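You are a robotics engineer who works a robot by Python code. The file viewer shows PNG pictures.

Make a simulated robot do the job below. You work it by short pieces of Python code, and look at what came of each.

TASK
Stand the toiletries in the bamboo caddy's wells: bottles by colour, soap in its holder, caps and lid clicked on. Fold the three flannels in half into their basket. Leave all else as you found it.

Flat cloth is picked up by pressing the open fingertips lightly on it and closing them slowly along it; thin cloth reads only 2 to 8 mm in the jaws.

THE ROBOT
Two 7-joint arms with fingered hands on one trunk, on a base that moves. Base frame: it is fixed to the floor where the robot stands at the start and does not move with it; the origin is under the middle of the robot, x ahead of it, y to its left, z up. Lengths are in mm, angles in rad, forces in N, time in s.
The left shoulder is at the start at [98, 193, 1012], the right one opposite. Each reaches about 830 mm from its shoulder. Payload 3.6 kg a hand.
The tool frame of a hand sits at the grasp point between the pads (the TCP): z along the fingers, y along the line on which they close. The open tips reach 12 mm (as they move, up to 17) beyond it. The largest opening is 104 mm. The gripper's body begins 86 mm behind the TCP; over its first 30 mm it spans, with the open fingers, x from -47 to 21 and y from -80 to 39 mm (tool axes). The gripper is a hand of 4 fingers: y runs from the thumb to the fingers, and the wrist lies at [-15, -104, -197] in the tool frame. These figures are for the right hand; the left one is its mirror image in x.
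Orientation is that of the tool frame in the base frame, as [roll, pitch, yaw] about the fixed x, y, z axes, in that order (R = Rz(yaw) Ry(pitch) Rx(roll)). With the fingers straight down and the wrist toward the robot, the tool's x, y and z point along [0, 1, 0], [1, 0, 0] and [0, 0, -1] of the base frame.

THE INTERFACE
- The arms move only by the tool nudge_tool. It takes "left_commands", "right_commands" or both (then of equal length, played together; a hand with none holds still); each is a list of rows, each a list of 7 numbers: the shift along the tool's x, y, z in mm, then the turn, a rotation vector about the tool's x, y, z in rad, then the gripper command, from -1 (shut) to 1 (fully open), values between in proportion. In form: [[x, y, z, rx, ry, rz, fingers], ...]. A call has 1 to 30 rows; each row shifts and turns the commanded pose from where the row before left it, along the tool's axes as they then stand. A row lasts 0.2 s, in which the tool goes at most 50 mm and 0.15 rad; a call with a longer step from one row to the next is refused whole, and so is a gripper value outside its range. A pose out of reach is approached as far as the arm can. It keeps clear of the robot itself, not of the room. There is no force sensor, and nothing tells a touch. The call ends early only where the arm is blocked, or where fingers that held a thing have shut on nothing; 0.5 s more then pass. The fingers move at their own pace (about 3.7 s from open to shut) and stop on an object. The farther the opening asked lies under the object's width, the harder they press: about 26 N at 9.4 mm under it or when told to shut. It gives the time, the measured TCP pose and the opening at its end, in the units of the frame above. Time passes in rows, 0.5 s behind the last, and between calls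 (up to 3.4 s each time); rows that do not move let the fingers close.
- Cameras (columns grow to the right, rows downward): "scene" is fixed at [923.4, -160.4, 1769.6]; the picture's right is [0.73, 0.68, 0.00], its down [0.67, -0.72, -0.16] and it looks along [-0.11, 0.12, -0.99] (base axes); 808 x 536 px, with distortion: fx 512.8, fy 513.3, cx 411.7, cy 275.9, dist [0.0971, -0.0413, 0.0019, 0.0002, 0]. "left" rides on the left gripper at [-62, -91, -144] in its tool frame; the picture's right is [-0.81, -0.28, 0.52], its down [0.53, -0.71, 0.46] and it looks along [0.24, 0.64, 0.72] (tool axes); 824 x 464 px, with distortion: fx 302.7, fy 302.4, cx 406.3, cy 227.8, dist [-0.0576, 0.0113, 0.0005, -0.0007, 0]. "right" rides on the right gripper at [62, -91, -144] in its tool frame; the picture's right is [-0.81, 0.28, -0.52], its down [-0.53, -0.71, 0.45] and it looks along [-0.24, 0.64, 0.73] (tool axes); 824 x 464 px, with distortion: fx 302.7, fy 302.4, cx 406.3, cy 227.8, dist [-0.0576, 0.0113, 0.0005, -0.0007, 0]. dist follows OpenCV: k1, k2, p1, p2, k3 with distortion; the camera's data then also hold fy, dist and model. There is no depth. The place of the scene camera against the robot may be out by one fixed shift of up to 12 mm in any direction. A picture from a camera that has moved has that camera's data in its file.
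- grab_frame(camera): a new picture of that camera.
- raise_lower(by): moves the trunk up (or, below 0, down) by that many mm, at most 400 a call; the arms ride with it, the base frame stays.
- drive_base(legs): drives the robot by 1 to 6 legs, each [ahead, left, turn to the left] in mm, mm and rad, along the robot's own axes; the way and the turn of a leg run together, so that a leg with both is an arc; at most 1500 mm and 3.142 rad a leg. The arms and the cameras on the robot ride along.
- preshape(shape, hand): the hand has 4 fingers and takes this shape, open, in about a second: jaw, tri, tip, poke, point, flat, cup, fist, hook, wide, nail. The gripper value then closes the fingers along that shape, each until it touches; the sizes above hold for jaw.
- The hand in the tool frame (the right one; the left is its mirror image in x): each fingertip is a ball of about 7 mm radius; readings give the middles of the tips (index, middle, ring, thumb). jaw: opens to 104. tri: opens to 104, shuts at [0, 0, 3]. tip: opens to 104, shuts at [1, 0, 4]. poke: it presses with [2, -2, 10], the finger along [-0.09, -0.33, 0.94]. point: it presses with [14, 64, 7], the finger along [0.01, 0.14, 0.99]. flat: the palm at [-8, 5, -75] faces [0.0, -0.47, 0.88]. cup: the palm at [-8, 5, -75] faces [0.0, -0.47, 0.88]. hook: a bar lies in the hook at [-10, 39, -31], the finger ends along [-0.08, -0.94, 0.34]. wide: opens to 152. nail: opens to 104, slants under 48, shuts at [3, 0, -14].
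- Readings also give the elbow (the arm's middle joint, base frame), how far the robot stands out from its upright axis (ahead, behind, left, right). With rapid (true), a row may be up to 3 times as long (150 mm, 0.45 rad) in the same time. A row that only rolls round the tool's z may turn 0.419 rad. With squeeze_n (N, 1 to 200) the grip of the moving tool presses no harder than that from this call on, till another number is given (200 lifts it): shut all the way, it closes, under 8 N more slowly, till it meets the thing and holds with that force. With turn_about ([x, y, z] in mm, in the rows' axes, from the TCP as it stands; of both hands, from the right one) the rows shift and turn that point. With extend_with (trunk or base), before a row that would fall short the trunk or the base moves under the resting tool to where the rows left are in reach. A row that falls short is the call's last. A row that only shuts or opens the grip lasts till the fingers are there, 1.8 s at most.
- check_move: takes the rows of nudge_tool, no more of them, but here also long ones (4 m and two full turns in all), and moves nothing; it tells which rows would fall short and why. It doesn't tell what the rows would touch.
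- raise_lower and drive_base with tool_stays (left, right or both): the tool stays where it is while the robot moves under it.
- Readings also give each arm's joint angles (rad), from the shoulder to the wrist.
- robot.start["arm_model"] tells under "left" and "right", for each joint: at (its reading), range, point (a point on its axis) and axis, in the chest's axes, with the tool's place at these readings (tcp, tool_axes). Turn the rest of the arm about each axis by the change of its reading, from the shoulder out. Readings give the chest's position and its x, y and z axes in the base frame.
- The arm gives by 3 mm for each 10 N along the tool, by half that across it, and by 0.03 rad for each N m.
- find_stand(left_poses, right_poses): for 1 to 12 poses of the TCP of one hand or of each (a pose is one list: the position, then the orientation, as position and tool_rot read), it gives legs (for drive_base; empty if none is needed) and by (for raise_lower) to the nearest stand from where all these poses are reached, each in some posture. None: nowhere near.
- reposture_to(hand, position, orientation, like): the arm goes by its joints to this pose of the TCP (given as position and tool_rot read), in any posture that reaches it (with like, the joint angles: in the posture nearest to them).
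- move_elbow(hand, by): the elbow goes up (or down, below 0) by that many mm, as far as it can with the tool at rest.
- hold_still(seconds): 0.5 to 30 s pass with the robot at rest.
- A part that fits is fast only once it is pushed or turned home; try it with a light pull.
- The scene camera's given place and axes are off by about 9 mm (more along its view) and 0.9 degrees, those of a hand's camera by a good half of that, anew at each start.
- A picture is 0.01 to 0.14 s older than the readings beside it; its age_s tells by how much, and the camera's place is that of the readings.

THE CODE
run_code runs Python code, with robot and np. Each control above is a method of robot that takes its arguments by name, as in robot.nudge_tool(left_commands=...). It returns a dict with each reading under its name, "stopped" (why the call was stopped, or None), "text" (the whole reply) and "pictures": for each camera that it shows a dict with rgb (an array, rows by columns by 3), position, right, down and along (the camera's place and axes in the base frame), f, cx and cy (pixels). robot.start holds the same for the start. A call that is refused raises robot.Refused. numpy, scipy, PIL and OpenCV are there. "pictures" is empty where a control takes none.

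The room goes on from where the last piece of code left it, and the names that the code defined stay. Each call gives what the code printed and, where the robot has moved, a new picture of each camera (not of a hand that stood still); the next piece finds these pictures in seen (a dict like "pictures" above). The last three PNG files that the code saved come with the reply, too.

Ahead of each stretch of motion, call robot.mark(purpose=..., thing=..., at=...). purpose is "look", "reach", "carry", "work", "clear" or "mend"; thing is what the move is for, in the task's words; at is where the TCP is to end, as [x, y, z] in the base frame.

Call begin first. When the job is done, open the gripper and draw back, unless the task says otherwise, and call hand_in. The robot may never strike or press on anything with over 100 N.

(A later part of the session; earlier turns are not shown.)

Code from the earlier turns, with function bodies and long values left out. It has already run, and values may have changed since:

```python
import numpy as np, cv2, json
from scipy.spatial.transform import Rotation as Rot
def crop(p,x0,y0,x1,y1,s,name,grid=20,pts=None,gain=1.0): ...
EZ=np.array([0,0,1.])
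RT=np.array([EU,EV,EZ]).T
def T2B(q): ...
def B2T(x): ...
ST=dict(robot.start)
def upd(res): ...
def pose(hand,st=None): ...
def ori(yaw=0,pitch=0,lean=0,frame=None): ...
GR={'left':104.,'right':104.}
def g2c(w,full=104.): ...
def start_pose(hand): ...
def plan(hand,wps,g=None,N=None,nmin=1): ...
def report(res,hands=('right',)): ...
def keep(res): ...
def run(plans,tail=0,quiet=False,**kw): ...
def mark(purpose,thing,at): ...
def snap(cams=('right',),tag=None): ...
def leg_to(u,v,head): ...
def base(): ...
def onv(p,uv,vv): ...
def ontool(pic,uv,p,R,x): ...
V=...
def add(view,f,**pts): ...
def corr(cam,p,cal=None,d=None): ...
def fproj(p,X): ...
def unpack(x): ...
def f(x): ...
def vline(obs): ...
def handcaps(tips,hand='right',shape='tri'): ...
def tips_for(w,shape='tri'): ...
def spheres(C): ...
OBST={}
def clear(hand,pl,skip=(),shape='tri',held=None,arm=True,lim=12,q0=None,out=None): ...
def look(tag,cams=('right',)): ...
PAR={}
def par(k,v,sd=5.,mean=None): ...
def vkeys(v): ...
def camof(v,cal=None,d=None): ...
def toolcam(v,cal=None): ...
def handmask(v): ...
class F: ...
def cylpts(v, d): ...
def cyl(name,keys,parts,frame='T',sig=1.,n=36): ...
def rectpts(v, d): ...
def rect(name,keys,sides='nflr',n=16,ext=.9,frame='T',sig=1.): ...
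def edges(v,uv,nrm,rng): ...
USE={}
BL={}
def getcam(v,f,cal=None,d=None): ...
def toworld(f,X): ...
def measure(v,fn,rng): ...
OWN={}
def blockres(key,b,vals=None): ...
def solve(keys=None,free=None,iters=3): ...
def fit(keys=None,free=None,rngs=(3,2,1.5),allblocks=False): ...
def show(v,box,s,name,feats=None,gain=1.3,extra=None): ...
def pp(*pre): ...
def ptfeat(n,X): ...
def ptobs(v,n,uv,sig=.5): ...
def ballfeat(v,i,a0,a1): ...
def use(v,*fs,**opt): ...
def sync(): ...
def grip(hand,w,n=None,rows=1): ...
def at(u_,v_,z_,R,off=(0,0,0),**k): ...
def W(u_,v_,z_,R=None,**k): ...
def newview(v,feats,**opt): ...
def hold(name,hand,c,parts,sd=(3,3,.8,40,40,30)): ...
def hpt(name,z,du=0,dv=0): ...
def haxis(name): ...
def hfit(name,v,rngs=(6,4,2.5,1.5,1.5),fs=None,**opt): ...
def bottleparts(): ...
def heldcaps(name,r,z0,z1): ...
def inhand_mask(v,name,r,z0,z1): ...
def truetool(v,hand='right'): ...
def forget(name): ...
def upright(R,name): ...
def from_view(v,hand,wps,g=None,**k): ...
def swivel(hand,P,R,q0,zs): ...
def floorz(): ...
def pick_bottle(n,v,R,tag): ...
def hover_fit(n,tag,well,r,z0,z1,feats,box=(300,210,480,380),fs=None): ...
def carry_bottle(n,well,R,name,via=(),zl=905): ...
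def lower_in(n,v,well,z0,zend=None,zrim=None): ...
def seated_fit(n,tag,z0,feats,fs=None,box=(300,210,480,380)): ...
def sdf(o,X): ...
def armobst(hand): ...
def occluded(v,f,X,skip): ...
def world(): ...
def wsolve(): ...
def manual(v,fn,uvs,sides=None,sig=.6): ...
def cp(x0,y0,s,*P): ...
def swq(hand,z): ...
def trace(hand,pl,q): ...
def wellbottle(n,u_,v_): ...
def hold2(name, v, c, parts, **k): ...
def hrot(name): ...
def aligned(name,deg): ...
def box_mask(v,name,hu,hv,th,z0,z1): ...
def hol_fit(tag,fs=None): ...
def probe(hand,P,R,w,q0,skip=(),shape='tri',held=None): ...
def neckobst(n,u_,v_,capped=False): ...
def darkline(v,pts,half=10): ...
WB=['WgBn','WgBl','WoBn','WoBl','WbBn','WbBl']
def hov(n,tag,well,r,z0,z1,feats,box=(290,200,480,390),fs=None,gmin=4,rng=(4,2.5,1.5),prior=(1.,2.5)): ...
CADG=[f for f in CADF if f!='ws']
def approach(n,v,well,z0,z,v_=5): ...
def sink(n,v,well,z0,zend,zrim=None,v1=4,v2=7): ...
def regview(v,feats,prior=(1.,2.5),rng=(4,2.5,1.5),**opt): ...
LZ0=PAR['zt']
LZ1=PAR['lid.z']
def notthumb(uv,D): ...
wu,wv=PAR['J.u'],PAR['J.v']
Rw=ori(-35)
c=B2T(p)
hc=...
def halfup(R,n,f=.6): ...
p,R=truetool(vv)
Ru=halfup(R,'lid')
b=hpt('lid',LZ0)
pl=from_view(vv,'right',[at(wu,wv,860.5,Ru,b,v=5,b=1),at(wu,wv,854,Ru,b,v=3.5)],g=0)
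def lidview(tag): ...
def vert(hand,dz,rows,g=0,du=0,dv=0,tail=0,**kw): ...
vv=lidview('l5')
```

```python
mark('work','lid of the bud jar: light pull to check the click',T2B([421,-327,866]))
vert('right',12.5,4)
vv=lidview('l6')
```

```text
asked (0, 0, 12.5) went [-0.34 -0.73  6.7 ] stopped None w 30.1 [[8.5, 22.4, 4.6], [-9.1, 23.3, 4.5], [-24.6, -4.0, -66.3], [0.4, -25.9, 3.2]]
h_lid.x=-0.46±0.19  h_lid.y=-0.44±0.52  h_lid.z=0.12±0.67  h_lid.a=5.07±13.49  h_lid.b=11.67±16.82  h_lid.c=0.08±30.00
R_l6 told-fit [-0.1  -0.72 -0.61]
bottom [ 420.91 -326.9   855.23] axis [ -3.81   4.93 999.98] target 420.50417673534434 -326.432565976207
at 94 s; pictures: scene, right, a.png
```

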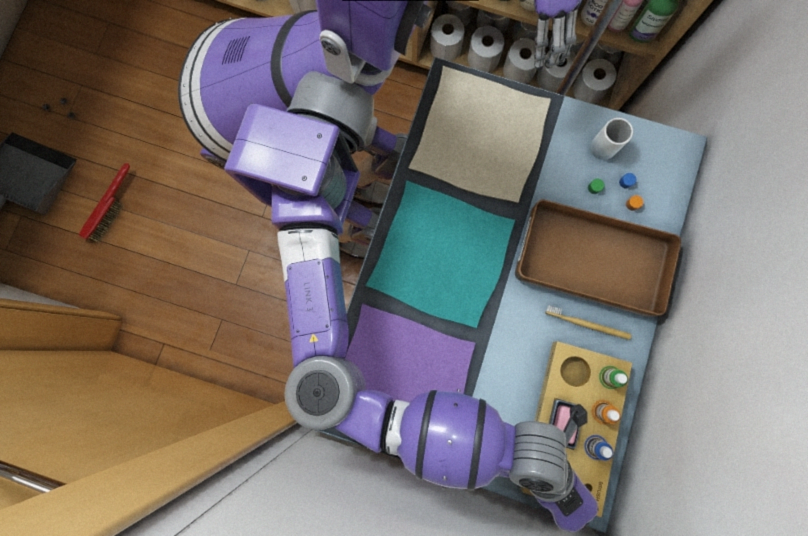

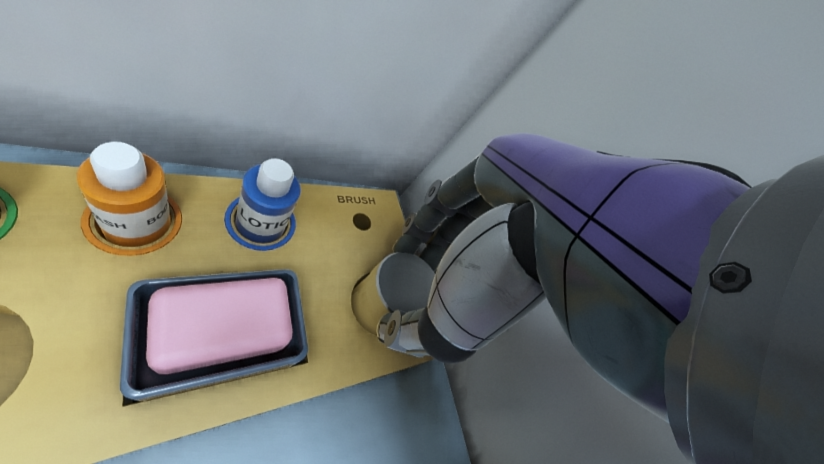

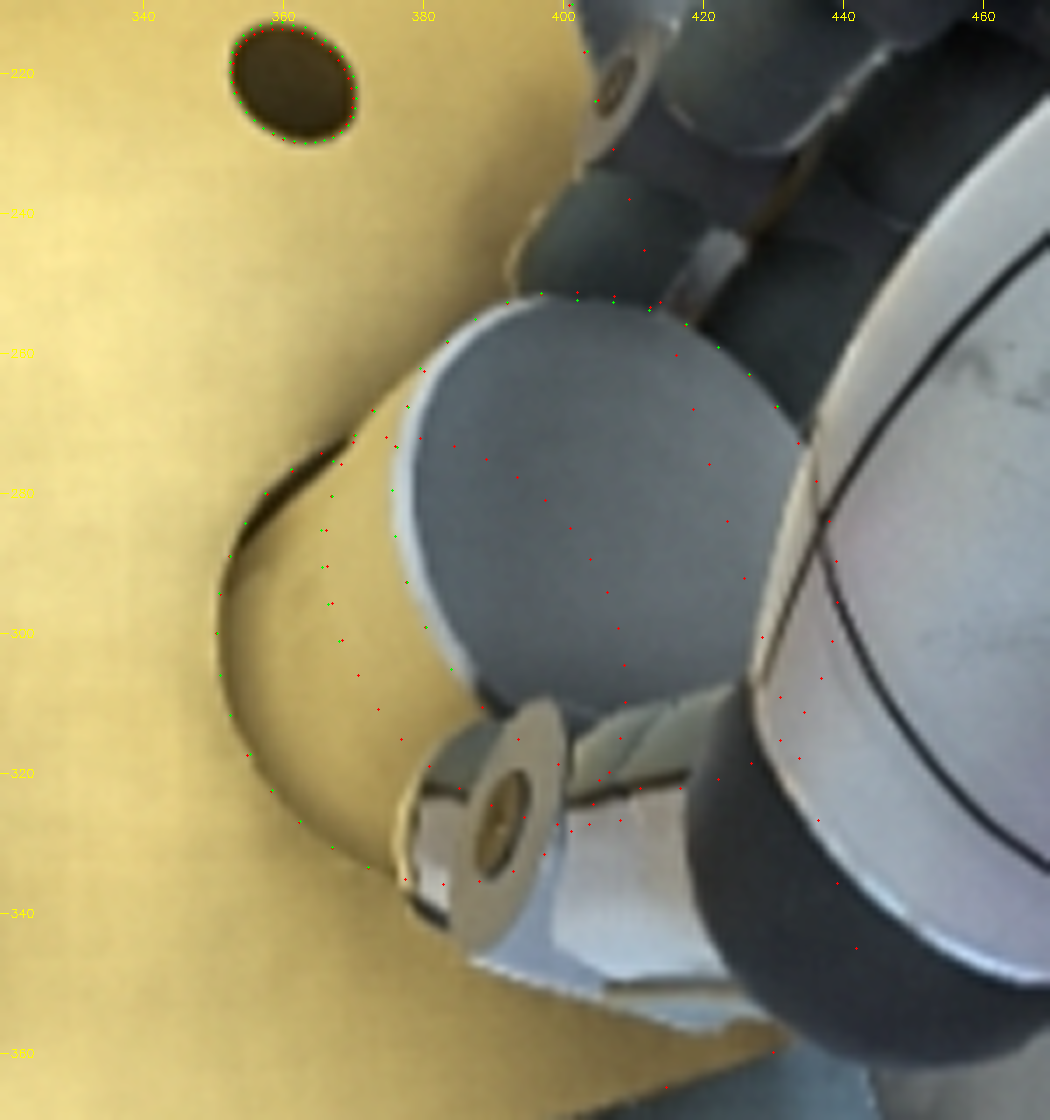

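```python
vert('right',-6.4,3)
mark('clear','lid of the bud jar',T2B([421,-327,900]))
grip('right',52)
look('l7');crop(V['R_l7'][1],320,210,470,370,6,'a.png',gain=1.3)
OBST['jar']=('cyl',421,-326.5,21,812,862)
OFFC=(.6,-2.8,0);qg=np.array([2.15,.3,-1.35,1.6,-2.05,1.4,-2.0])
for n in('bC','oC','gC'):
    for yaw in(-10,5,20,35):
        R=ori(yaw);print(n,yaw,*probe('right',at(PAR[n+'.u'],PAR[n+'.v'],816.5,R,OFFC)['p'],R,38,qg,(n,'table')))
```

```text
asked (0, 0, -6.4) went [ 0.4   0.15 -5.3 ] stopped None w 30.1 [[8.5, 22.4, 4.6], [-9.1, 23.3, 4.5], [-24.6, -4.0, -66.3], [0.4, -25.9, 3.2]]
t 96.0 stopped: None
right T [ 422.1 -327.6  860.5] w 51.2 elbowT [  38. -293. 1023.] q [2.3, 1.236, -1.532, 1.372, -2.023, 1.208, -2.325]
   tips [[8.8, 33.5, 4.4], [-9.3, 33.2, 3.6], [-25.0, -6.4, -56.1], [0.1, -34.5, 3.1]]
   TEXT ["right joints allow a turn about the tool's z of: [1.396, -0.349]"]
bC -10 {'oC': 4.2} 0.0 [ 2.16  0.21 -1.48  1.53 -2.28  1.59 -1.67]
bC 5 {'oC': 12.1} 0.0 [ 2.14  0.29 -1.46  1.59 -2.25  1.43 -1.91]
bC 20 {} 0.0 [ 2.13  0.35 -1.44  1.6  -2.17  1.27 -2.19]
bC 35 {} 0.0 [ 2.1   0.38 -1.4   1.56 -2.04  1.15 -2.53]
oC -10 {'basket': -0.3, 'bC': 13.9} 0.0 [ 2.15  0.3  -1.47  1.52 -2.28  1.53 -1.76]
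oC 5 {'basket': 7.9} 0.0 [ 2.14  0.37 -1.45  1.56 -2.23  1.37 -2.01]
oC 20 {'basket': 10.9} 0.0 [ 2.12  0.42 -1.42  1.56 -2.13  1.22 -2.3 ]
oC 35 {} 0.0 [ 2.09  0.45 -1.37  1.51 -1.99  1.12 -2.66]
gC -10 {'basket': 11.4, 'bC': 13.4} 0.0 [ 2.13  0.34 -1.47  1.83 -2.28  1.7  -1.56]
gC 5 {'bC': 8.9, 'oC': 14.4} 0.0 [ 2.12  0.42 -1.45  1.87 -2.26  1.53 -1.8 ]
gC 20 {'bC': 7.0} 0.0 [ 2.11  0.49 -1.43  1.88 -2.2   1.35 -2.07]
gC 35 {'bC': 1.4} 0.0 [ 2.09  0.54 -1.4   1.85 -2.08  1.2  -2.39]
at 96 s; pictures: scene, right, a.png
```

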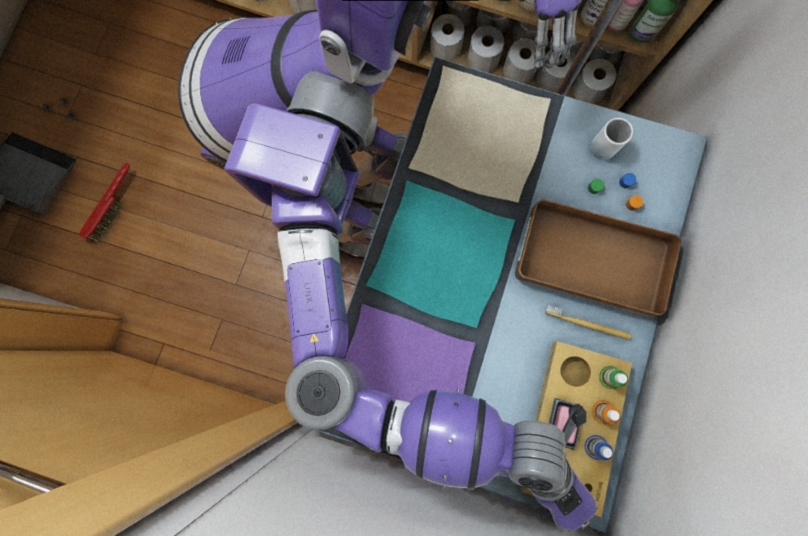

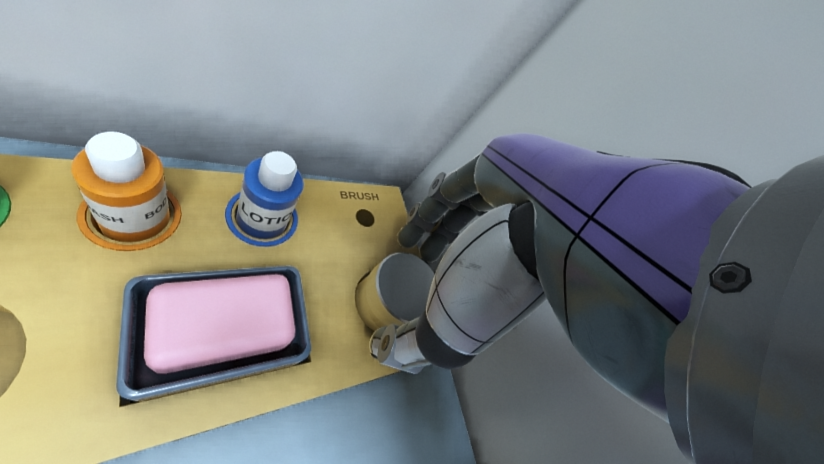

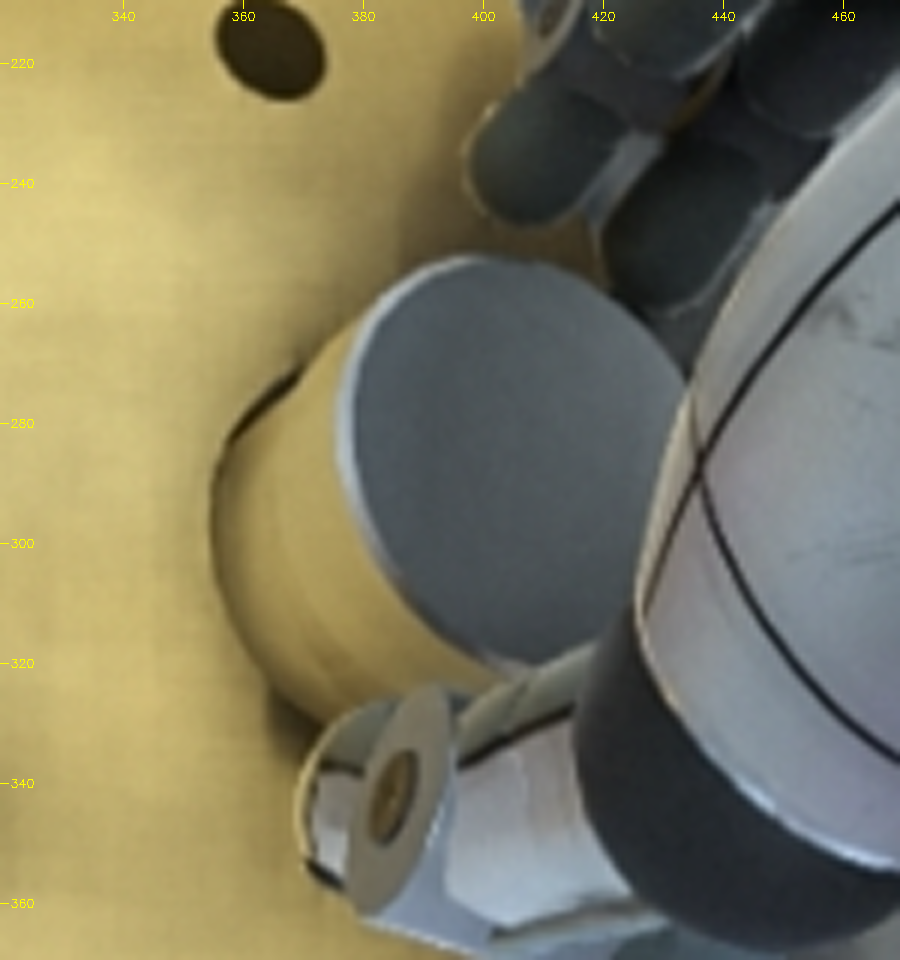

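```python
def goto_cap(n,yaw,name,tag,zup=915):
    R1=ori(yaw);p,R=pose('right');c=B2T(p);u_,v_=PAR[n+'.u'],PAR[n+'.v']
    pl=plan('right',[W(c[0]-2,c[1],zup,R,v=28,b=25),at(u_+3,v_-25,905,R1,OFFC,b=35,g=38),at(u_,v_,842,R1,OFFC,v=25,g=38)])
    q=clear('right',pl,lim=15)
    mark('reach',name,at(u_,v_,816.5,R1,OFFC)['p'])
    run({'right':pl},tail=1);look(tag);vv='R_'+tag
    regview(vv,[f for f in('bC','oC','gC') if f in OBST]+['cup','cupi','mat'],rng=(5,3,2,1.5))
    show(vv,(250,150,480,400),4,'a.png');return R1
Rcap=goto_cap('bC',15,'blue cap','c1')
```

```text
clear {'rwall': (21.0, 0), 'bC': (14.0, 18), 'caddy': (14.8, 0), 'jar': (2.0, 0)} rows 18 ikerr 0.0 elbow [ 210.  -82. 1028.] q [ 2.27  0.33 -1.55  1.59 -2.08  1.27 -2.06]
right rows 19 err [-0.68  0.24  0.7 ] [-0.02  0.09 -0.05]
t 100.0 stopped: None
right T [420.2 226.1 842.7] w 38.9 elbowT [ 211.  -81. 1030.] q [2.283, 0.333, -1.557, 1.593, -2.073, 1.272, -2.054]
   tips [[8.1, 25.9, 3.5], [-9.3, 26.7, 4.2], [-25.6, -7.2, -54.7], [0.3, -27.8, 3.4]]
   TEXT ["right joints allow a turn about the tool's z of: [1.571, -0.524]"]
R_c1 told-fit [-0.07  0.89 -0.49]
at 100 s; pictures: scene, right, a.png
```

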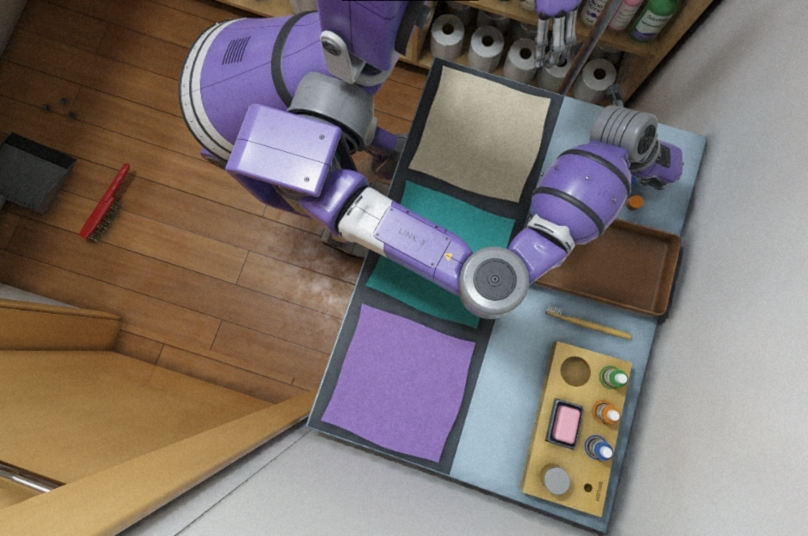

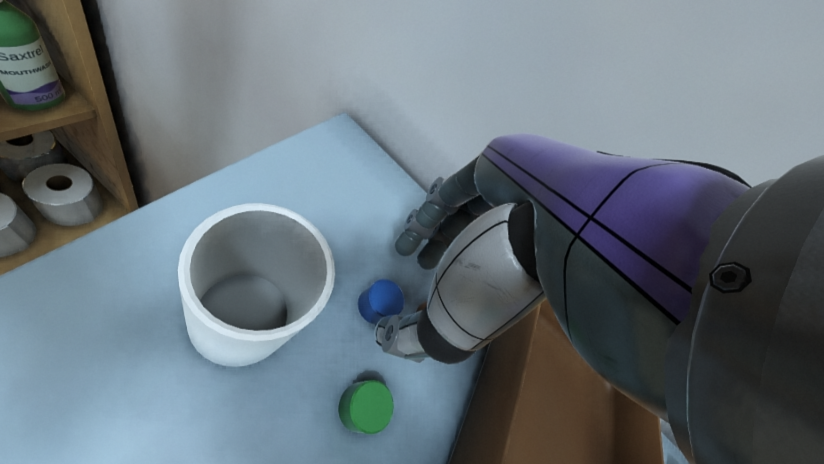

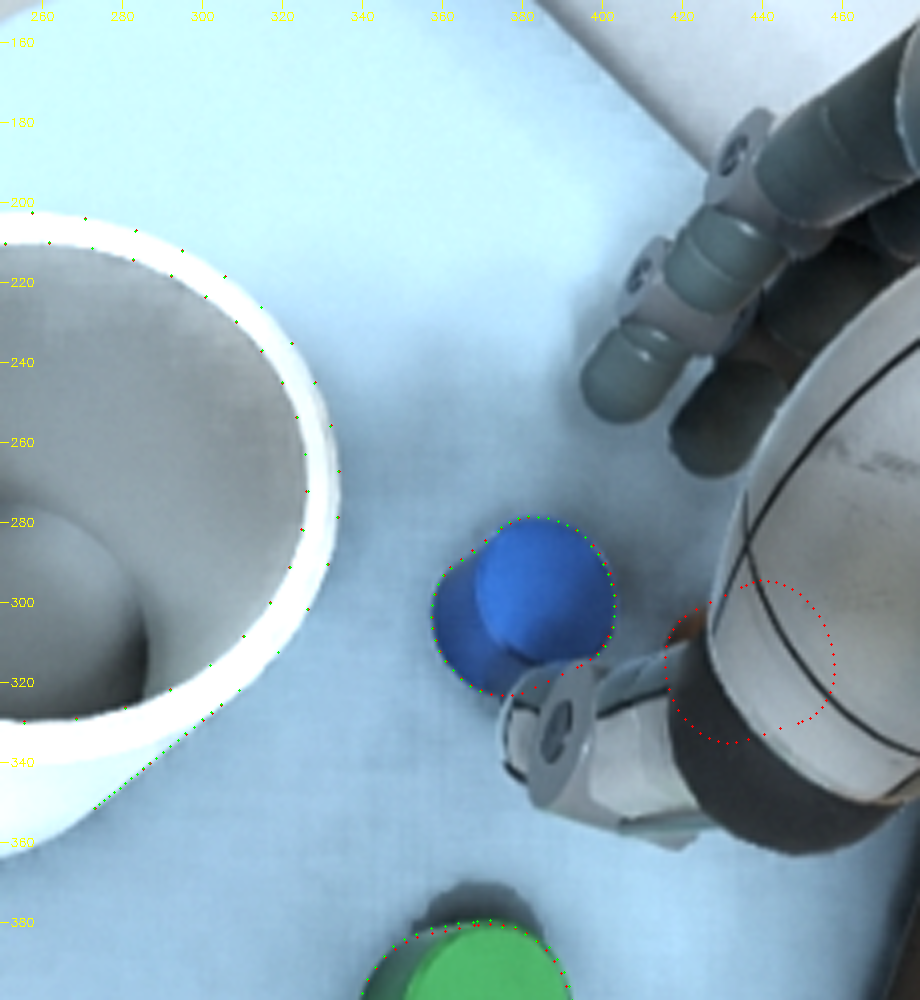

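```python
def capsel(uv,D): return ~((uv[:,1]>297)&(uv[:,0]>380+(305-uv[:,1]).clip(0)*1.5))&(uv[:,0]<426+(306-uv[:,1])*.2)
def pick_cap(n,v,R1,tag):
    u_,v_=PAR[n+'.u'],PAR[n+'.v']
    pl=from_view(v,'right',[at(u_,v_,826,R1,OFFC,v=12,b=3),at(u_,v_,PAR['zt']+13.3,R1,OFFC,v=7)])
    run({'right':pl},quiet=True);grip('right',0,20)
    look(tag);vv='R_'+tag;OBST.pop(n)
    regview(vv,[f for f in('bC','oC','gC') if f in OBST]+['cup','cupi','mat'],rng=(5,3,2,1.5))
    hold2(n,vv,[u_,v_,(PAR['zt']+PAR['cap.z'])/2],[('cyl',PAR['cap.r'],PAR['zt'],PAR['cap.z'],['top','bot','sil'])],sd=(3,3,.7,30,30,30))
    hfit(n,vv,gmin=4,rngs=(4,3,2,1.5),nomask=True,sel=capsel);print(hpt(n,PAR['zt']),haxis(n)*1000)
    show(vv,(350,220,460,340),8,'a.png',gain=1.6)
pick_cap('bC','R_c1',Rcap,'c2')
```

```text
t 103.0 stopped: None
right T [421.2 226.5 816.5] w 16.2 elbowT [ 211.  -82. 1015.] q [2.239, 0.337, -1.585, 1.599, -2.128, 1.232, -2.033]
   tips [[8.5, 13.9, 4.5], [-9.7, 13.6, 3.7], [-24.3, -6.5, -60.3], [-0.1, -17.7, 2.3]]
   TEXT ["right joints allow a turn about the tool's z of: [1.745, -0.524]"]
R_c2 told-fit [ 0.14  0.71 -0.38]
h_bC.x=1.79±0.49  h_bC.y=0.36±0.17  h_bC.z=0.54±0.62  h_bC.a=-21.27±18.71  h_bC.b=7.00±19.79  h_bC.c=0.42±30.00
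[ 0.4  -1.25 13.46] [  19.1    15.13 -999.7 ]
at 103 s; pictures: scene, right, a.png
```

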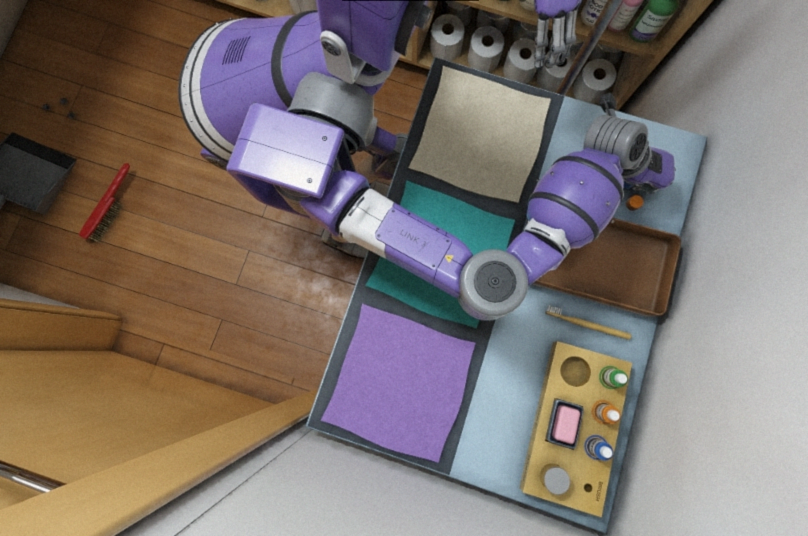

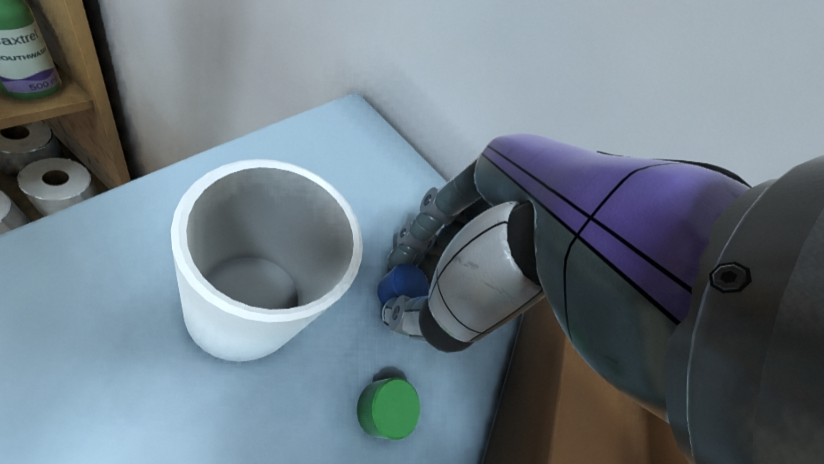

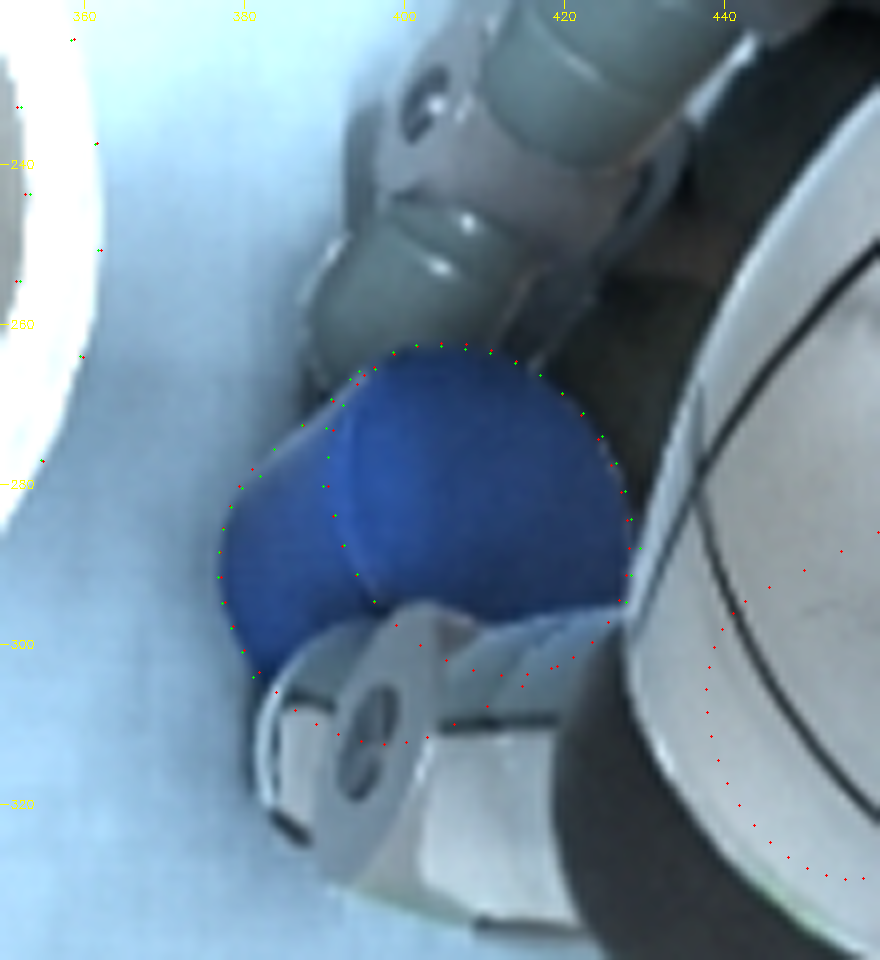

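```python
CZ0,CZ1=PAR['zt'],PAR['cap.z']
def capview(n,bn,tag,fitb=False):
    look(tag);vv='R_'+tag
    forget(n);hfit(n,vv,gmin=4,rngs=(3,2,1.5,1.2),nomask=True,sel=capsel)
    inhand_mask(vv,n,13.7,CZ0-1,CZ1+1)
    regview(vv,CADG+[f for f in WB if f[1:3] not in CAPPED and f[1:3]!=bn]+[f for f in WB if f[1:3] in CAPPED and f[3]=='l'])
    # this bottle, fitted by itself in this view
    m='T'+tag
    par(m+'.u',PAR['W'+bn+'.u'],.7);par(m+'.v',PAR['W'+bn+'.v'],.7);par(m+'.l0',PAR['W.l0'],.01);par(m+'.l1',PAR['W.l1'],.01)
    cyl(m,[m+'.u',m+'.v','bot.rl',m+'.l0',m+'.l1'],['bot','topnear','sil']);OWN[m]=(bn,bn+'n');use(vv,m);fit([(vv,m)],lambda k:k in(m+'.u',m+'.v'),rngs=(2,1.5)) if fitb else None
    p,R=truetool(vv);bt=B2T(p+R@hpt(n,CZ0))
    print('cap bottom',bt,'axis',(R@haxis(n))@RT*1000,'bottle',round(PAR['W'+bn+'.u'],2),round(PAR['W'+bn+'.v'],2),'in this view',round(PAR[m+'.u'],2),round(PAR[m+'.v'],2))
    show(vv,(325,220,460,355),7,'a.png',['W'+bn+'n'],gain=1.4);return vv
CAPPED=set()
def carry_cap(n,bn,name,tag,yaw=-25):
    b=hpt(n,CZ0);wu,wv=PAR['W'+bn+'.u'],PAR['W'+bn+'.v'];Rw=halfup(ori(yaw),n,.5);p,R=pose('right');c=B2T(p)
    pl=plan('right',[W(c[0],c[1],910,R,v=28,b=40),at(wu-14,wv+22,906,Rw,b,b=18),at(wu,wv,PAR['W.zn']+9,Rw,b,v=14)],g=0)
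    clear('right',(pl[0],pl[1],pl[2]*0+20),held=[(hpt(n,CZ0+9),hpt(n,CZ0+9.1),13)],skip=('table',),lim=15)
    mark('carry',name,at(wu,wv,872,Rw,b)['p'])
    run({'right':pl},tail=1);return capview(n,bn,tag,True)
vv=carry_cap('bC','bB','blue cap','c3')
```

```text
clear {'back': (21.3, 18), 'bBn': (4.8, 18)} rows 18 ikerr 0.0 elbow [  94. -258. 1040.] q [ 2.37  1.02 -1.5   1.22 -1.96  1.25 -2.47]
right rows 19 err [-0.17 -0.72 -1.03] [0.01 0.37 0.13]
t 107.0 stopped: None
right T [ 478.7 -258.6  904.2] w 16.0 elbowT [  96. -257. 1040.] q [2.358, 1.014, -1.482, 1.206, -1.958, 1.26, -2.484]
   tips [[9.8, 12.5, 4.1], [-9.7, 13.6, 3.7], [-24.7, -4.3, -65.9], [-0.1, -17.7, 2.3]]
   TEXT ["right joints allow a turn about the tool's z of: [1.222, -0.349]"]
h_bC.x=1.65±0.46  h_bC.y=0.35±0.15  h_bC.z=0.53±0.60  h_bC.a=-10.19±15.17  h_bC.b=7.77±21.73  h_bC.c=0.35±30.00
R_c3 told-fit [-0.32 -0.51  0.03]
cap bottom [ 477.99 -256.94  890.7 ] axis [ 14.54  -2.21 999.89] bottle 478.03 -256.87 in this view 478.03 -256.76
at 107 s; pictures: scene, right, a.png
```

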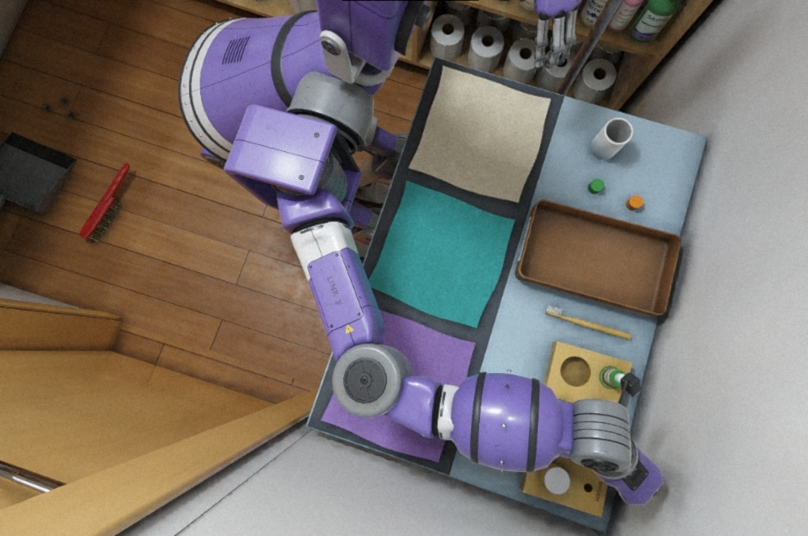

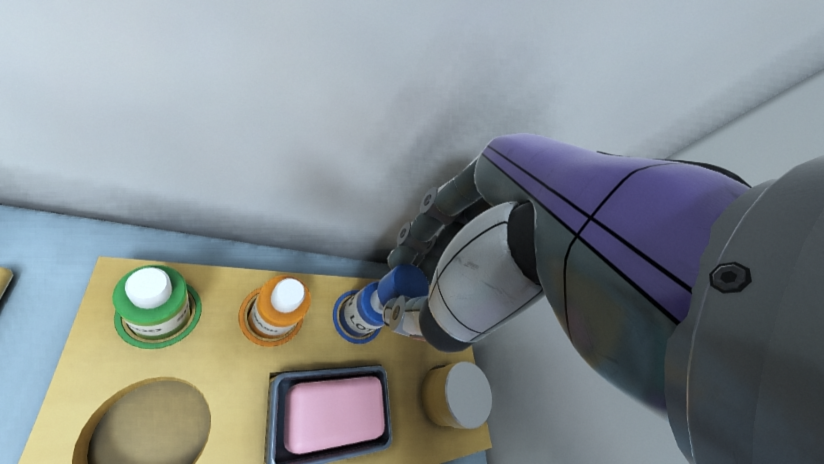

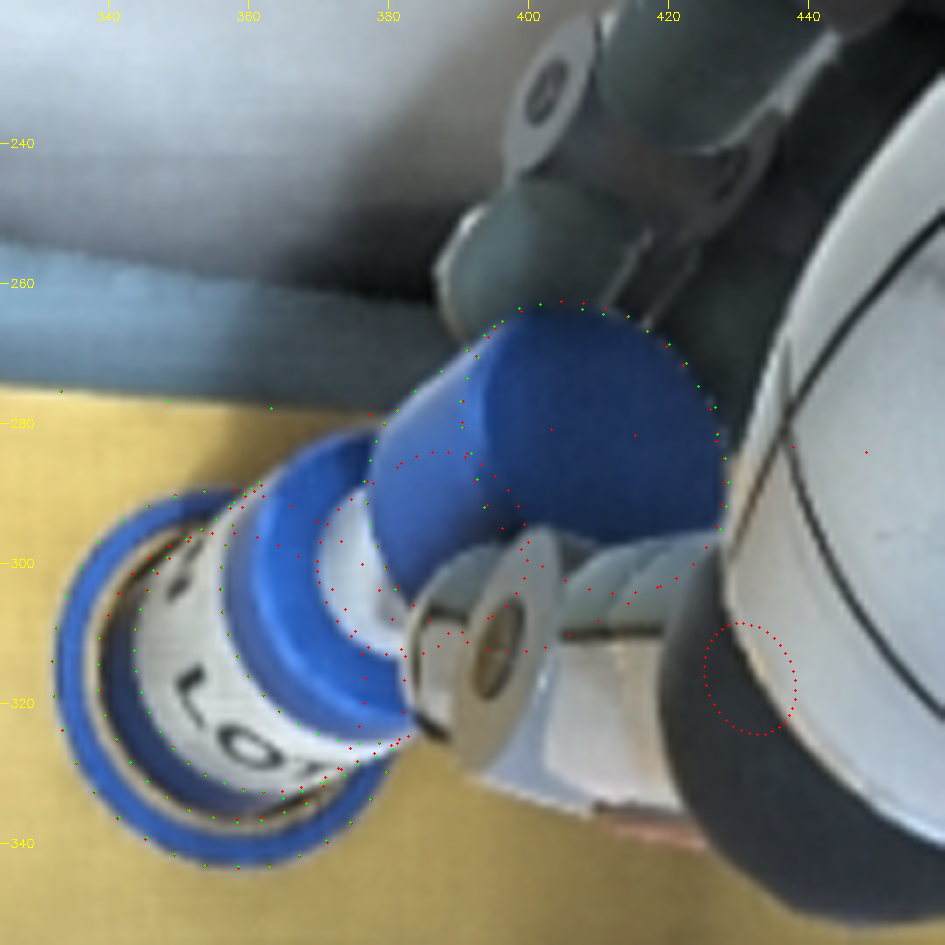

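```python
def cap_on(n,bn,v,tag):
    wu,wv=PAR['W'+bn+'.u'],PAR['W'+bn+'.v'];p,R=truetool(v);Ru=halfup(R,n,.5);b=hpt(n,CZ0)
    pl=from_view(v,'right',[at(wu,wv,PAR['W.zn']+2,Ru,b,v=4,b=1),at(wu,wv,PAR['W.zs']+5.5,Ru,b,v=3.5)],g=0)
    run({'right':pl});return capview(n,bn,tag,True)
vv=cap_on('bC','bB',vv,'c4')
```

```text
right rows 4 err [ 0.07 -0.09 -0.04] [ 0.24 -0.28  0.08]
t 108.3 stopped: None
right T [ 479.  -258.1  890.4] w 16.0 elbowT [  92. -260. 1034.] q [2.328, 1.03, -1.485, 1.23, -1.969, 1.225, -2.459]
   tips [[9.8, 12.5, 4.1], [-9.7, 13.6, 3.7], [-24.7, -4.3, -65.9], [-0.1, -17.7, 2.3]]
   TEXT ["right joints allow a turn about the tool's z of: [1.222, -0.349]"]
h_bC.x=1.54±0.49  h_bC.y=0.28±0.15  h_bC.z=0.47±0.61  h_bC.a=-10.37±15.59  h_bC.b=5.90±23.47  h_bC.c=0.17±30.00
R_c4 told-fit [-0.4  -0.5  -0.17]
cap bottom [ 478.4  -256.4   877.04] axis [  4.48  -3.47 999.98] bottle 478.03 -256.87 in this view 478.08 -256.71
at 108 s; pictures: scene, right, a.png
```

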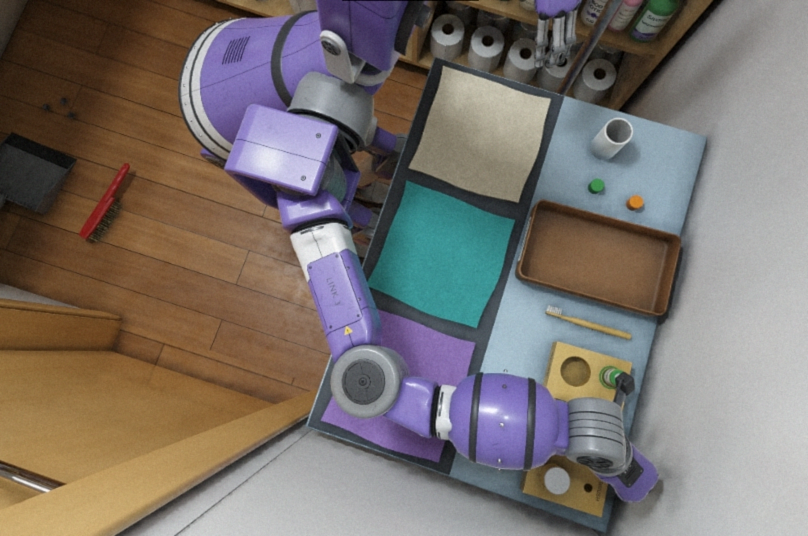

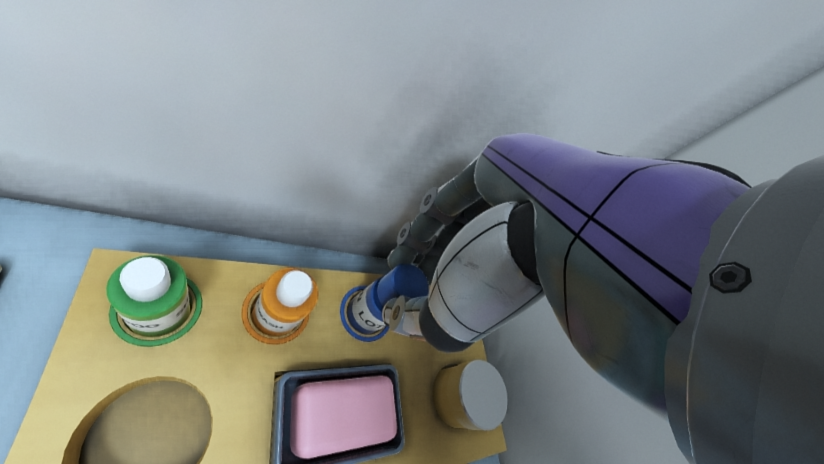

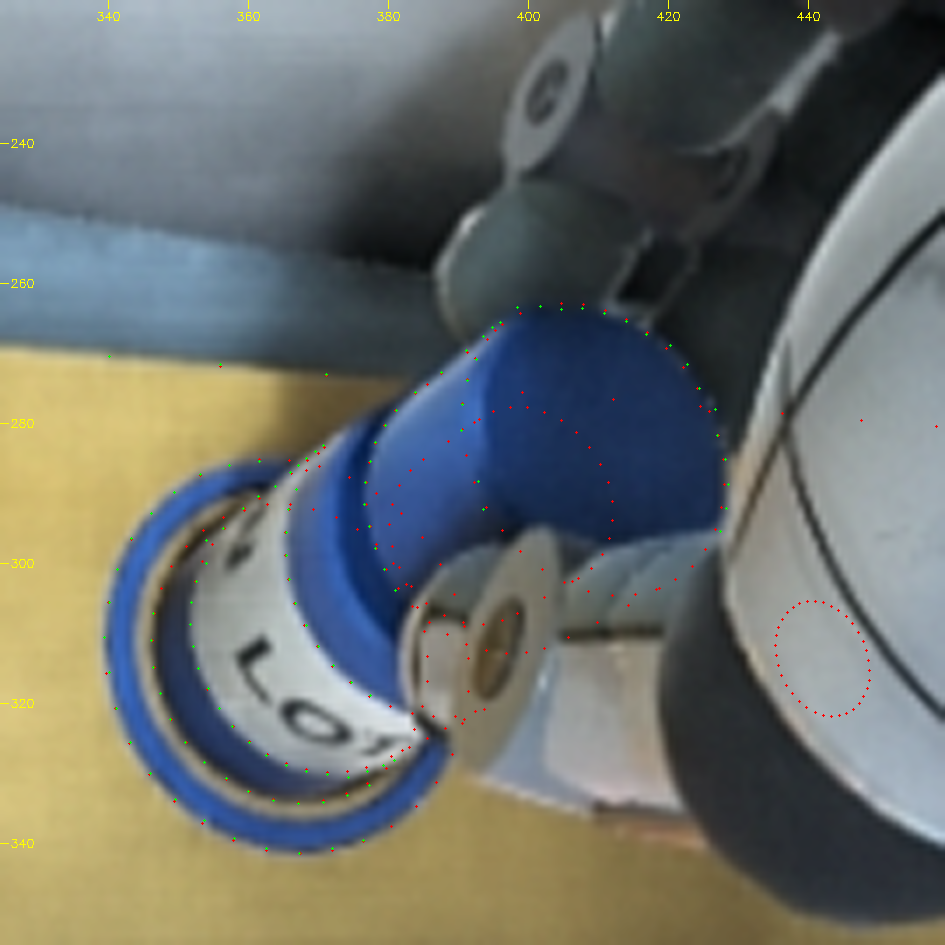

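```python
def label_z(vv,bn,guess):
    m='Z'+vv;par(m+'.l0',PAR['W.l0']+guess,5);par(m+'.l1',PAR['W.l1']+guess,5)
    best=[]
    for g_ in(0,guess):
        par(m+'.l0',PAR['W.l0']+g_,5);par(m+'.l1',PAR['W.l1']+g_,5)
        cyl(m,['W'+bn+'.u','W'+bn+'.v','bot.rl',m+'.l0',m+'.l1'],['bot','topnear']);OWN[m]=(bn,bn+'n');use(vv,m,gmin=25);fit([(vv,m)],lambda k:k.startswith(m+'.'),rngs=(3,2,1.5))
        best.append((len(BL.get((vv,m),{'D':[]})['D']),round(PAR[m+'.l0']-PAR['W.l0'],1),round(PAR[m+'.l1']-PAR['W.l1'],1)))
    USE.pop((vv,m));BL.pop((vv,m),None);print('label edges risen by (points, lower, upper):',best)
def press_cap(n,bn,name,tag):
    c=B2T(pose('right')[0])
    mark('work',name+': press it home',T2B([c[0],c[1],c[2]-5.5]))
    vert('right',-11.3,5);v1=capview(n,bn,tag+'p');show(v1,(325,220,460,355),6,'b.png',gain=1.4)
    mark('work',name+': light pull to check the click',T2B([c[0],c[1],c[2]]))
    vert('right',11.5,4);v2=capview(n,bn,tag+'q');label_z(v2,bn,5.5)
press_cap('bC','bB','blue cap','c5')
```

```text
asked (0, 0, -11.3) went [ 0.36  0.06 -5.9 ] stopped None w 16.2 [[9.8, 12.5, 4.1], [-10.0, 14.0, 3.2], [-24.7, -4.3, -65.9], [-0.1, -17.7, 2.3]]
h_bC.x=2.32±0.50  h_bC.y=0.03±0.15  h_bC.z=0.46±0.61  h_bC.a=-15.36±15.12  h_bC.b=-4.22±22.26  h_bC.c=0.37±30.00
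R_c5p told-fit [-0.27 -0.51  0.01]
cap bottom [ 479.19 -257.14  870.95] axis [ -6.08   7.64 999.95] bottle 478.03 -256.87 in this view 478.03 -256.87
asked (0, 0, 11.5) went [-0.31  0.03  5.9 ] stopped None w 16.0 [[9.8, 12.5, 4.1], [-10.0, 14.0, 3.2], [-24.7, -4.3, -65.9], [-0.1, -17.7, 2.3]]
h_bC.x=1.98±0.50  h_bC.y=0.18±0.15  h_bC.z=0.37±0.60  h_bC.a=-13.51±15.76  h_bC.b=5.94±23.42  h_bC.c=0.25±30.00
R_c5q told-fit [-0.24 -0.58  0.41]
cap bottom [ 478.55 -256.63  876.36] axis [  6.02  -0.02 999.98] bottle 478.03 -256.87 in this view 478.03 -256.87
label edges risen by (points, lower, upper): [(29, np.float64(3.0), np.float64(3.7)), (29, np.float64(3.0), np.float64(3.7))]
at 111 s; pictures: scene, b.png, a.png
```

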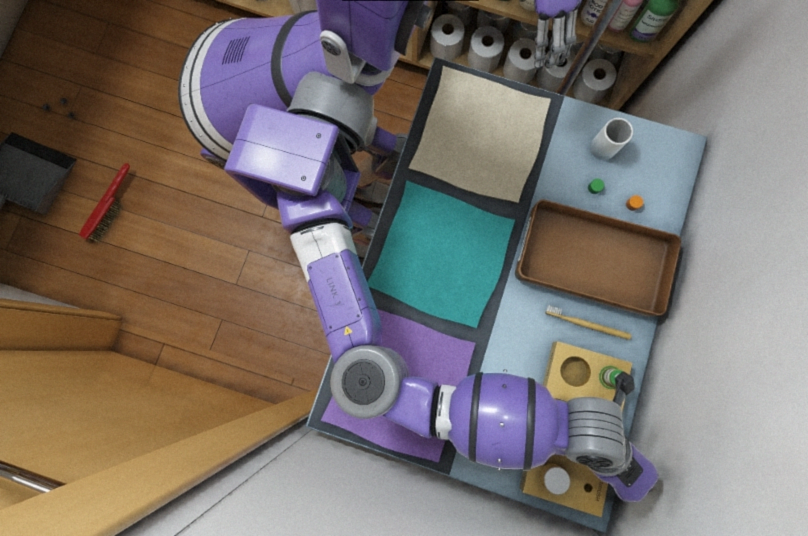

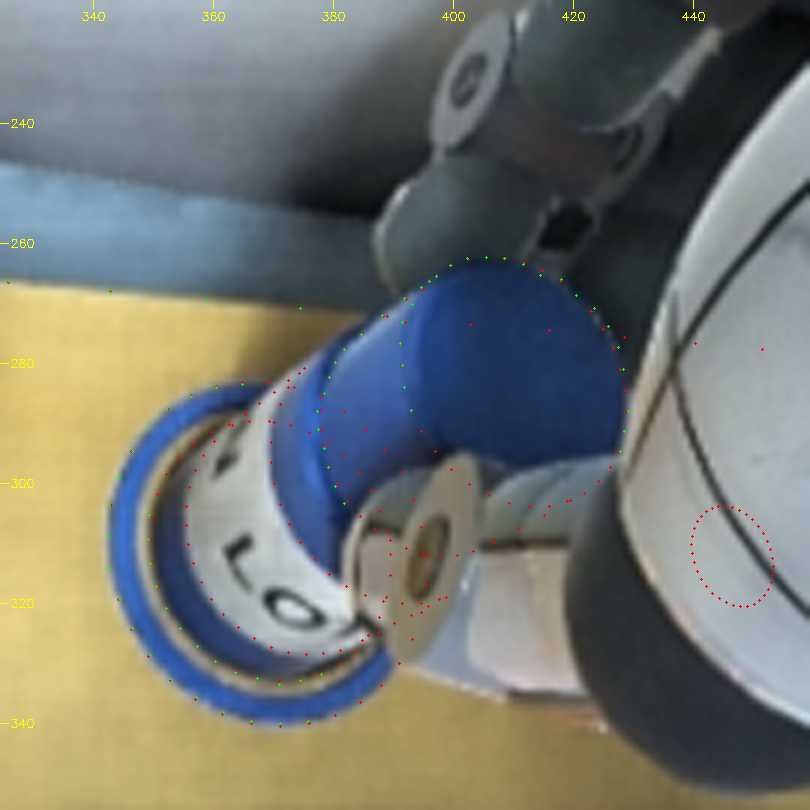

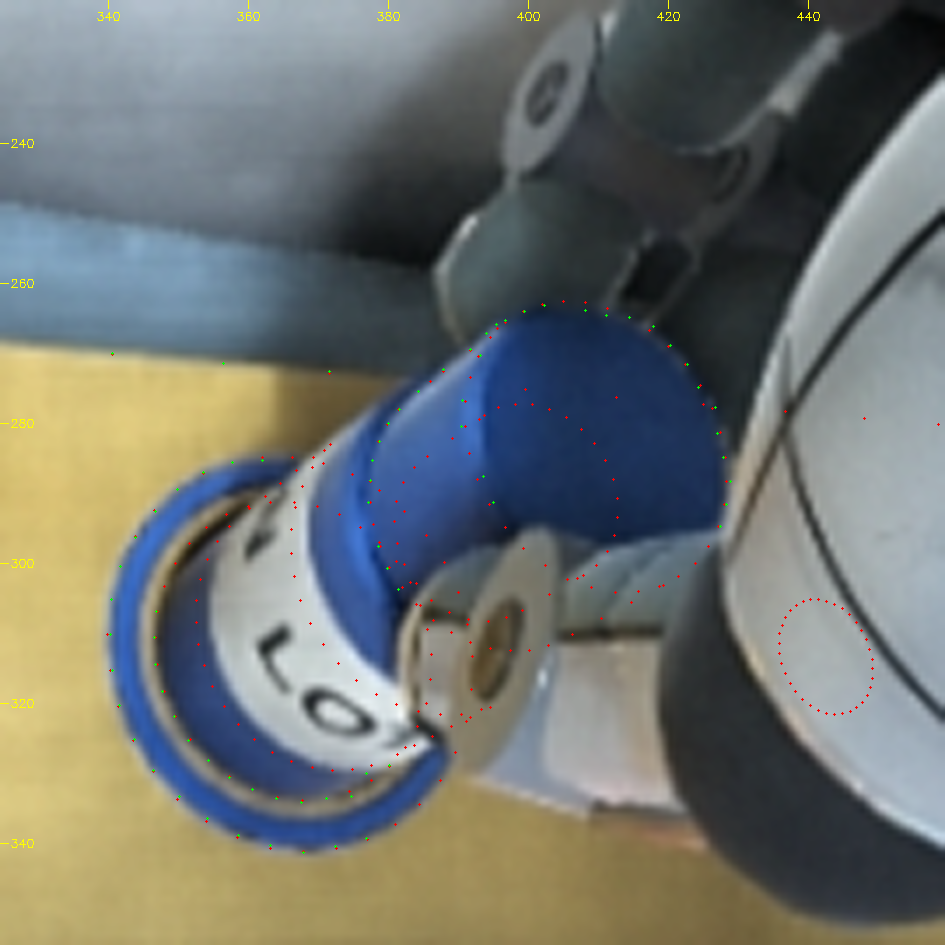

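```python
def finish_cap(bn,name):
    vert('right',-5.8,3);c=B2T(pose('right')[0])
    mark('clear',name,T2B([c[0],c[1],915]))
    grip('right',38);CAPPED.add(bn);neckobst(bn,PAR['W'+bn+'.u'],PAR['W'+bn+'.v'],True)
finish_cap('bB','blue cap')
Rcap=goto_cap('oC',25,'orange cap','d1',zup=920)
```

```text
asked (0, 0, -5.8) went [ 0.36  0.06 -5.  ] stopped None w 16.0 [[9.8, 12.5, 4.1], [-10.0, 14.0, 3.2], [-24.7, -4.3, -65.9], [-0.1, -17.7, 2.3]]
t 112.9 stopped: None
right T [ 479.3 -258.   884.8] w 38.4 elbowT [  92. -261. 1031.] q [2.314, 1.031, -1.482, 1.234, -1.974, 1.216, -2.454]
   tips [[9.5, 26.1, 4.0], [-9.0, 26.6, 4.2], [-25.1, -6.9, -56.2], [-0.5, -28.1, 2.7]]
   TEXT ["right joints allow a turn about the tool's z of: [1.222, -0.349]"]
clear {'back': (16.5, 0), 'oC': (14.0, 15), 'bB': (6.7, 0), 'bBn': (3.7, 0)} rows 15 ikerr 0.0 elbow [ 201. -114. 1018.] q [ 2.24  0.44 -1.51  1.54 -1.98  1.15 -2.39]
right rows 16 err [ 1.3   0.21 -0.3 ] [-0.14  0.03 -0.36]
t 116.3 stopped: None
right T [444.9 188.5 841.7] w 38.8 elbowT [ 201. -112. 1022.] q [2.251, 0.436, -1.529, 1.532, -1.974, 1.134, -2.381]
   tips [[9.5, 26.1, 4.0], [-9.0, 26.6, 4.2], [-24.8, -6.7, -54.3], [-0.5, -28.1, 2.7]]
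   TEXT ["right joints allow a turn about the tool's z of: [1.92, -0.349]"]
R_d1 told-fit [ 0.74  0.45 -0.43]
at 116 s; pictures: scene, right, a.png
```

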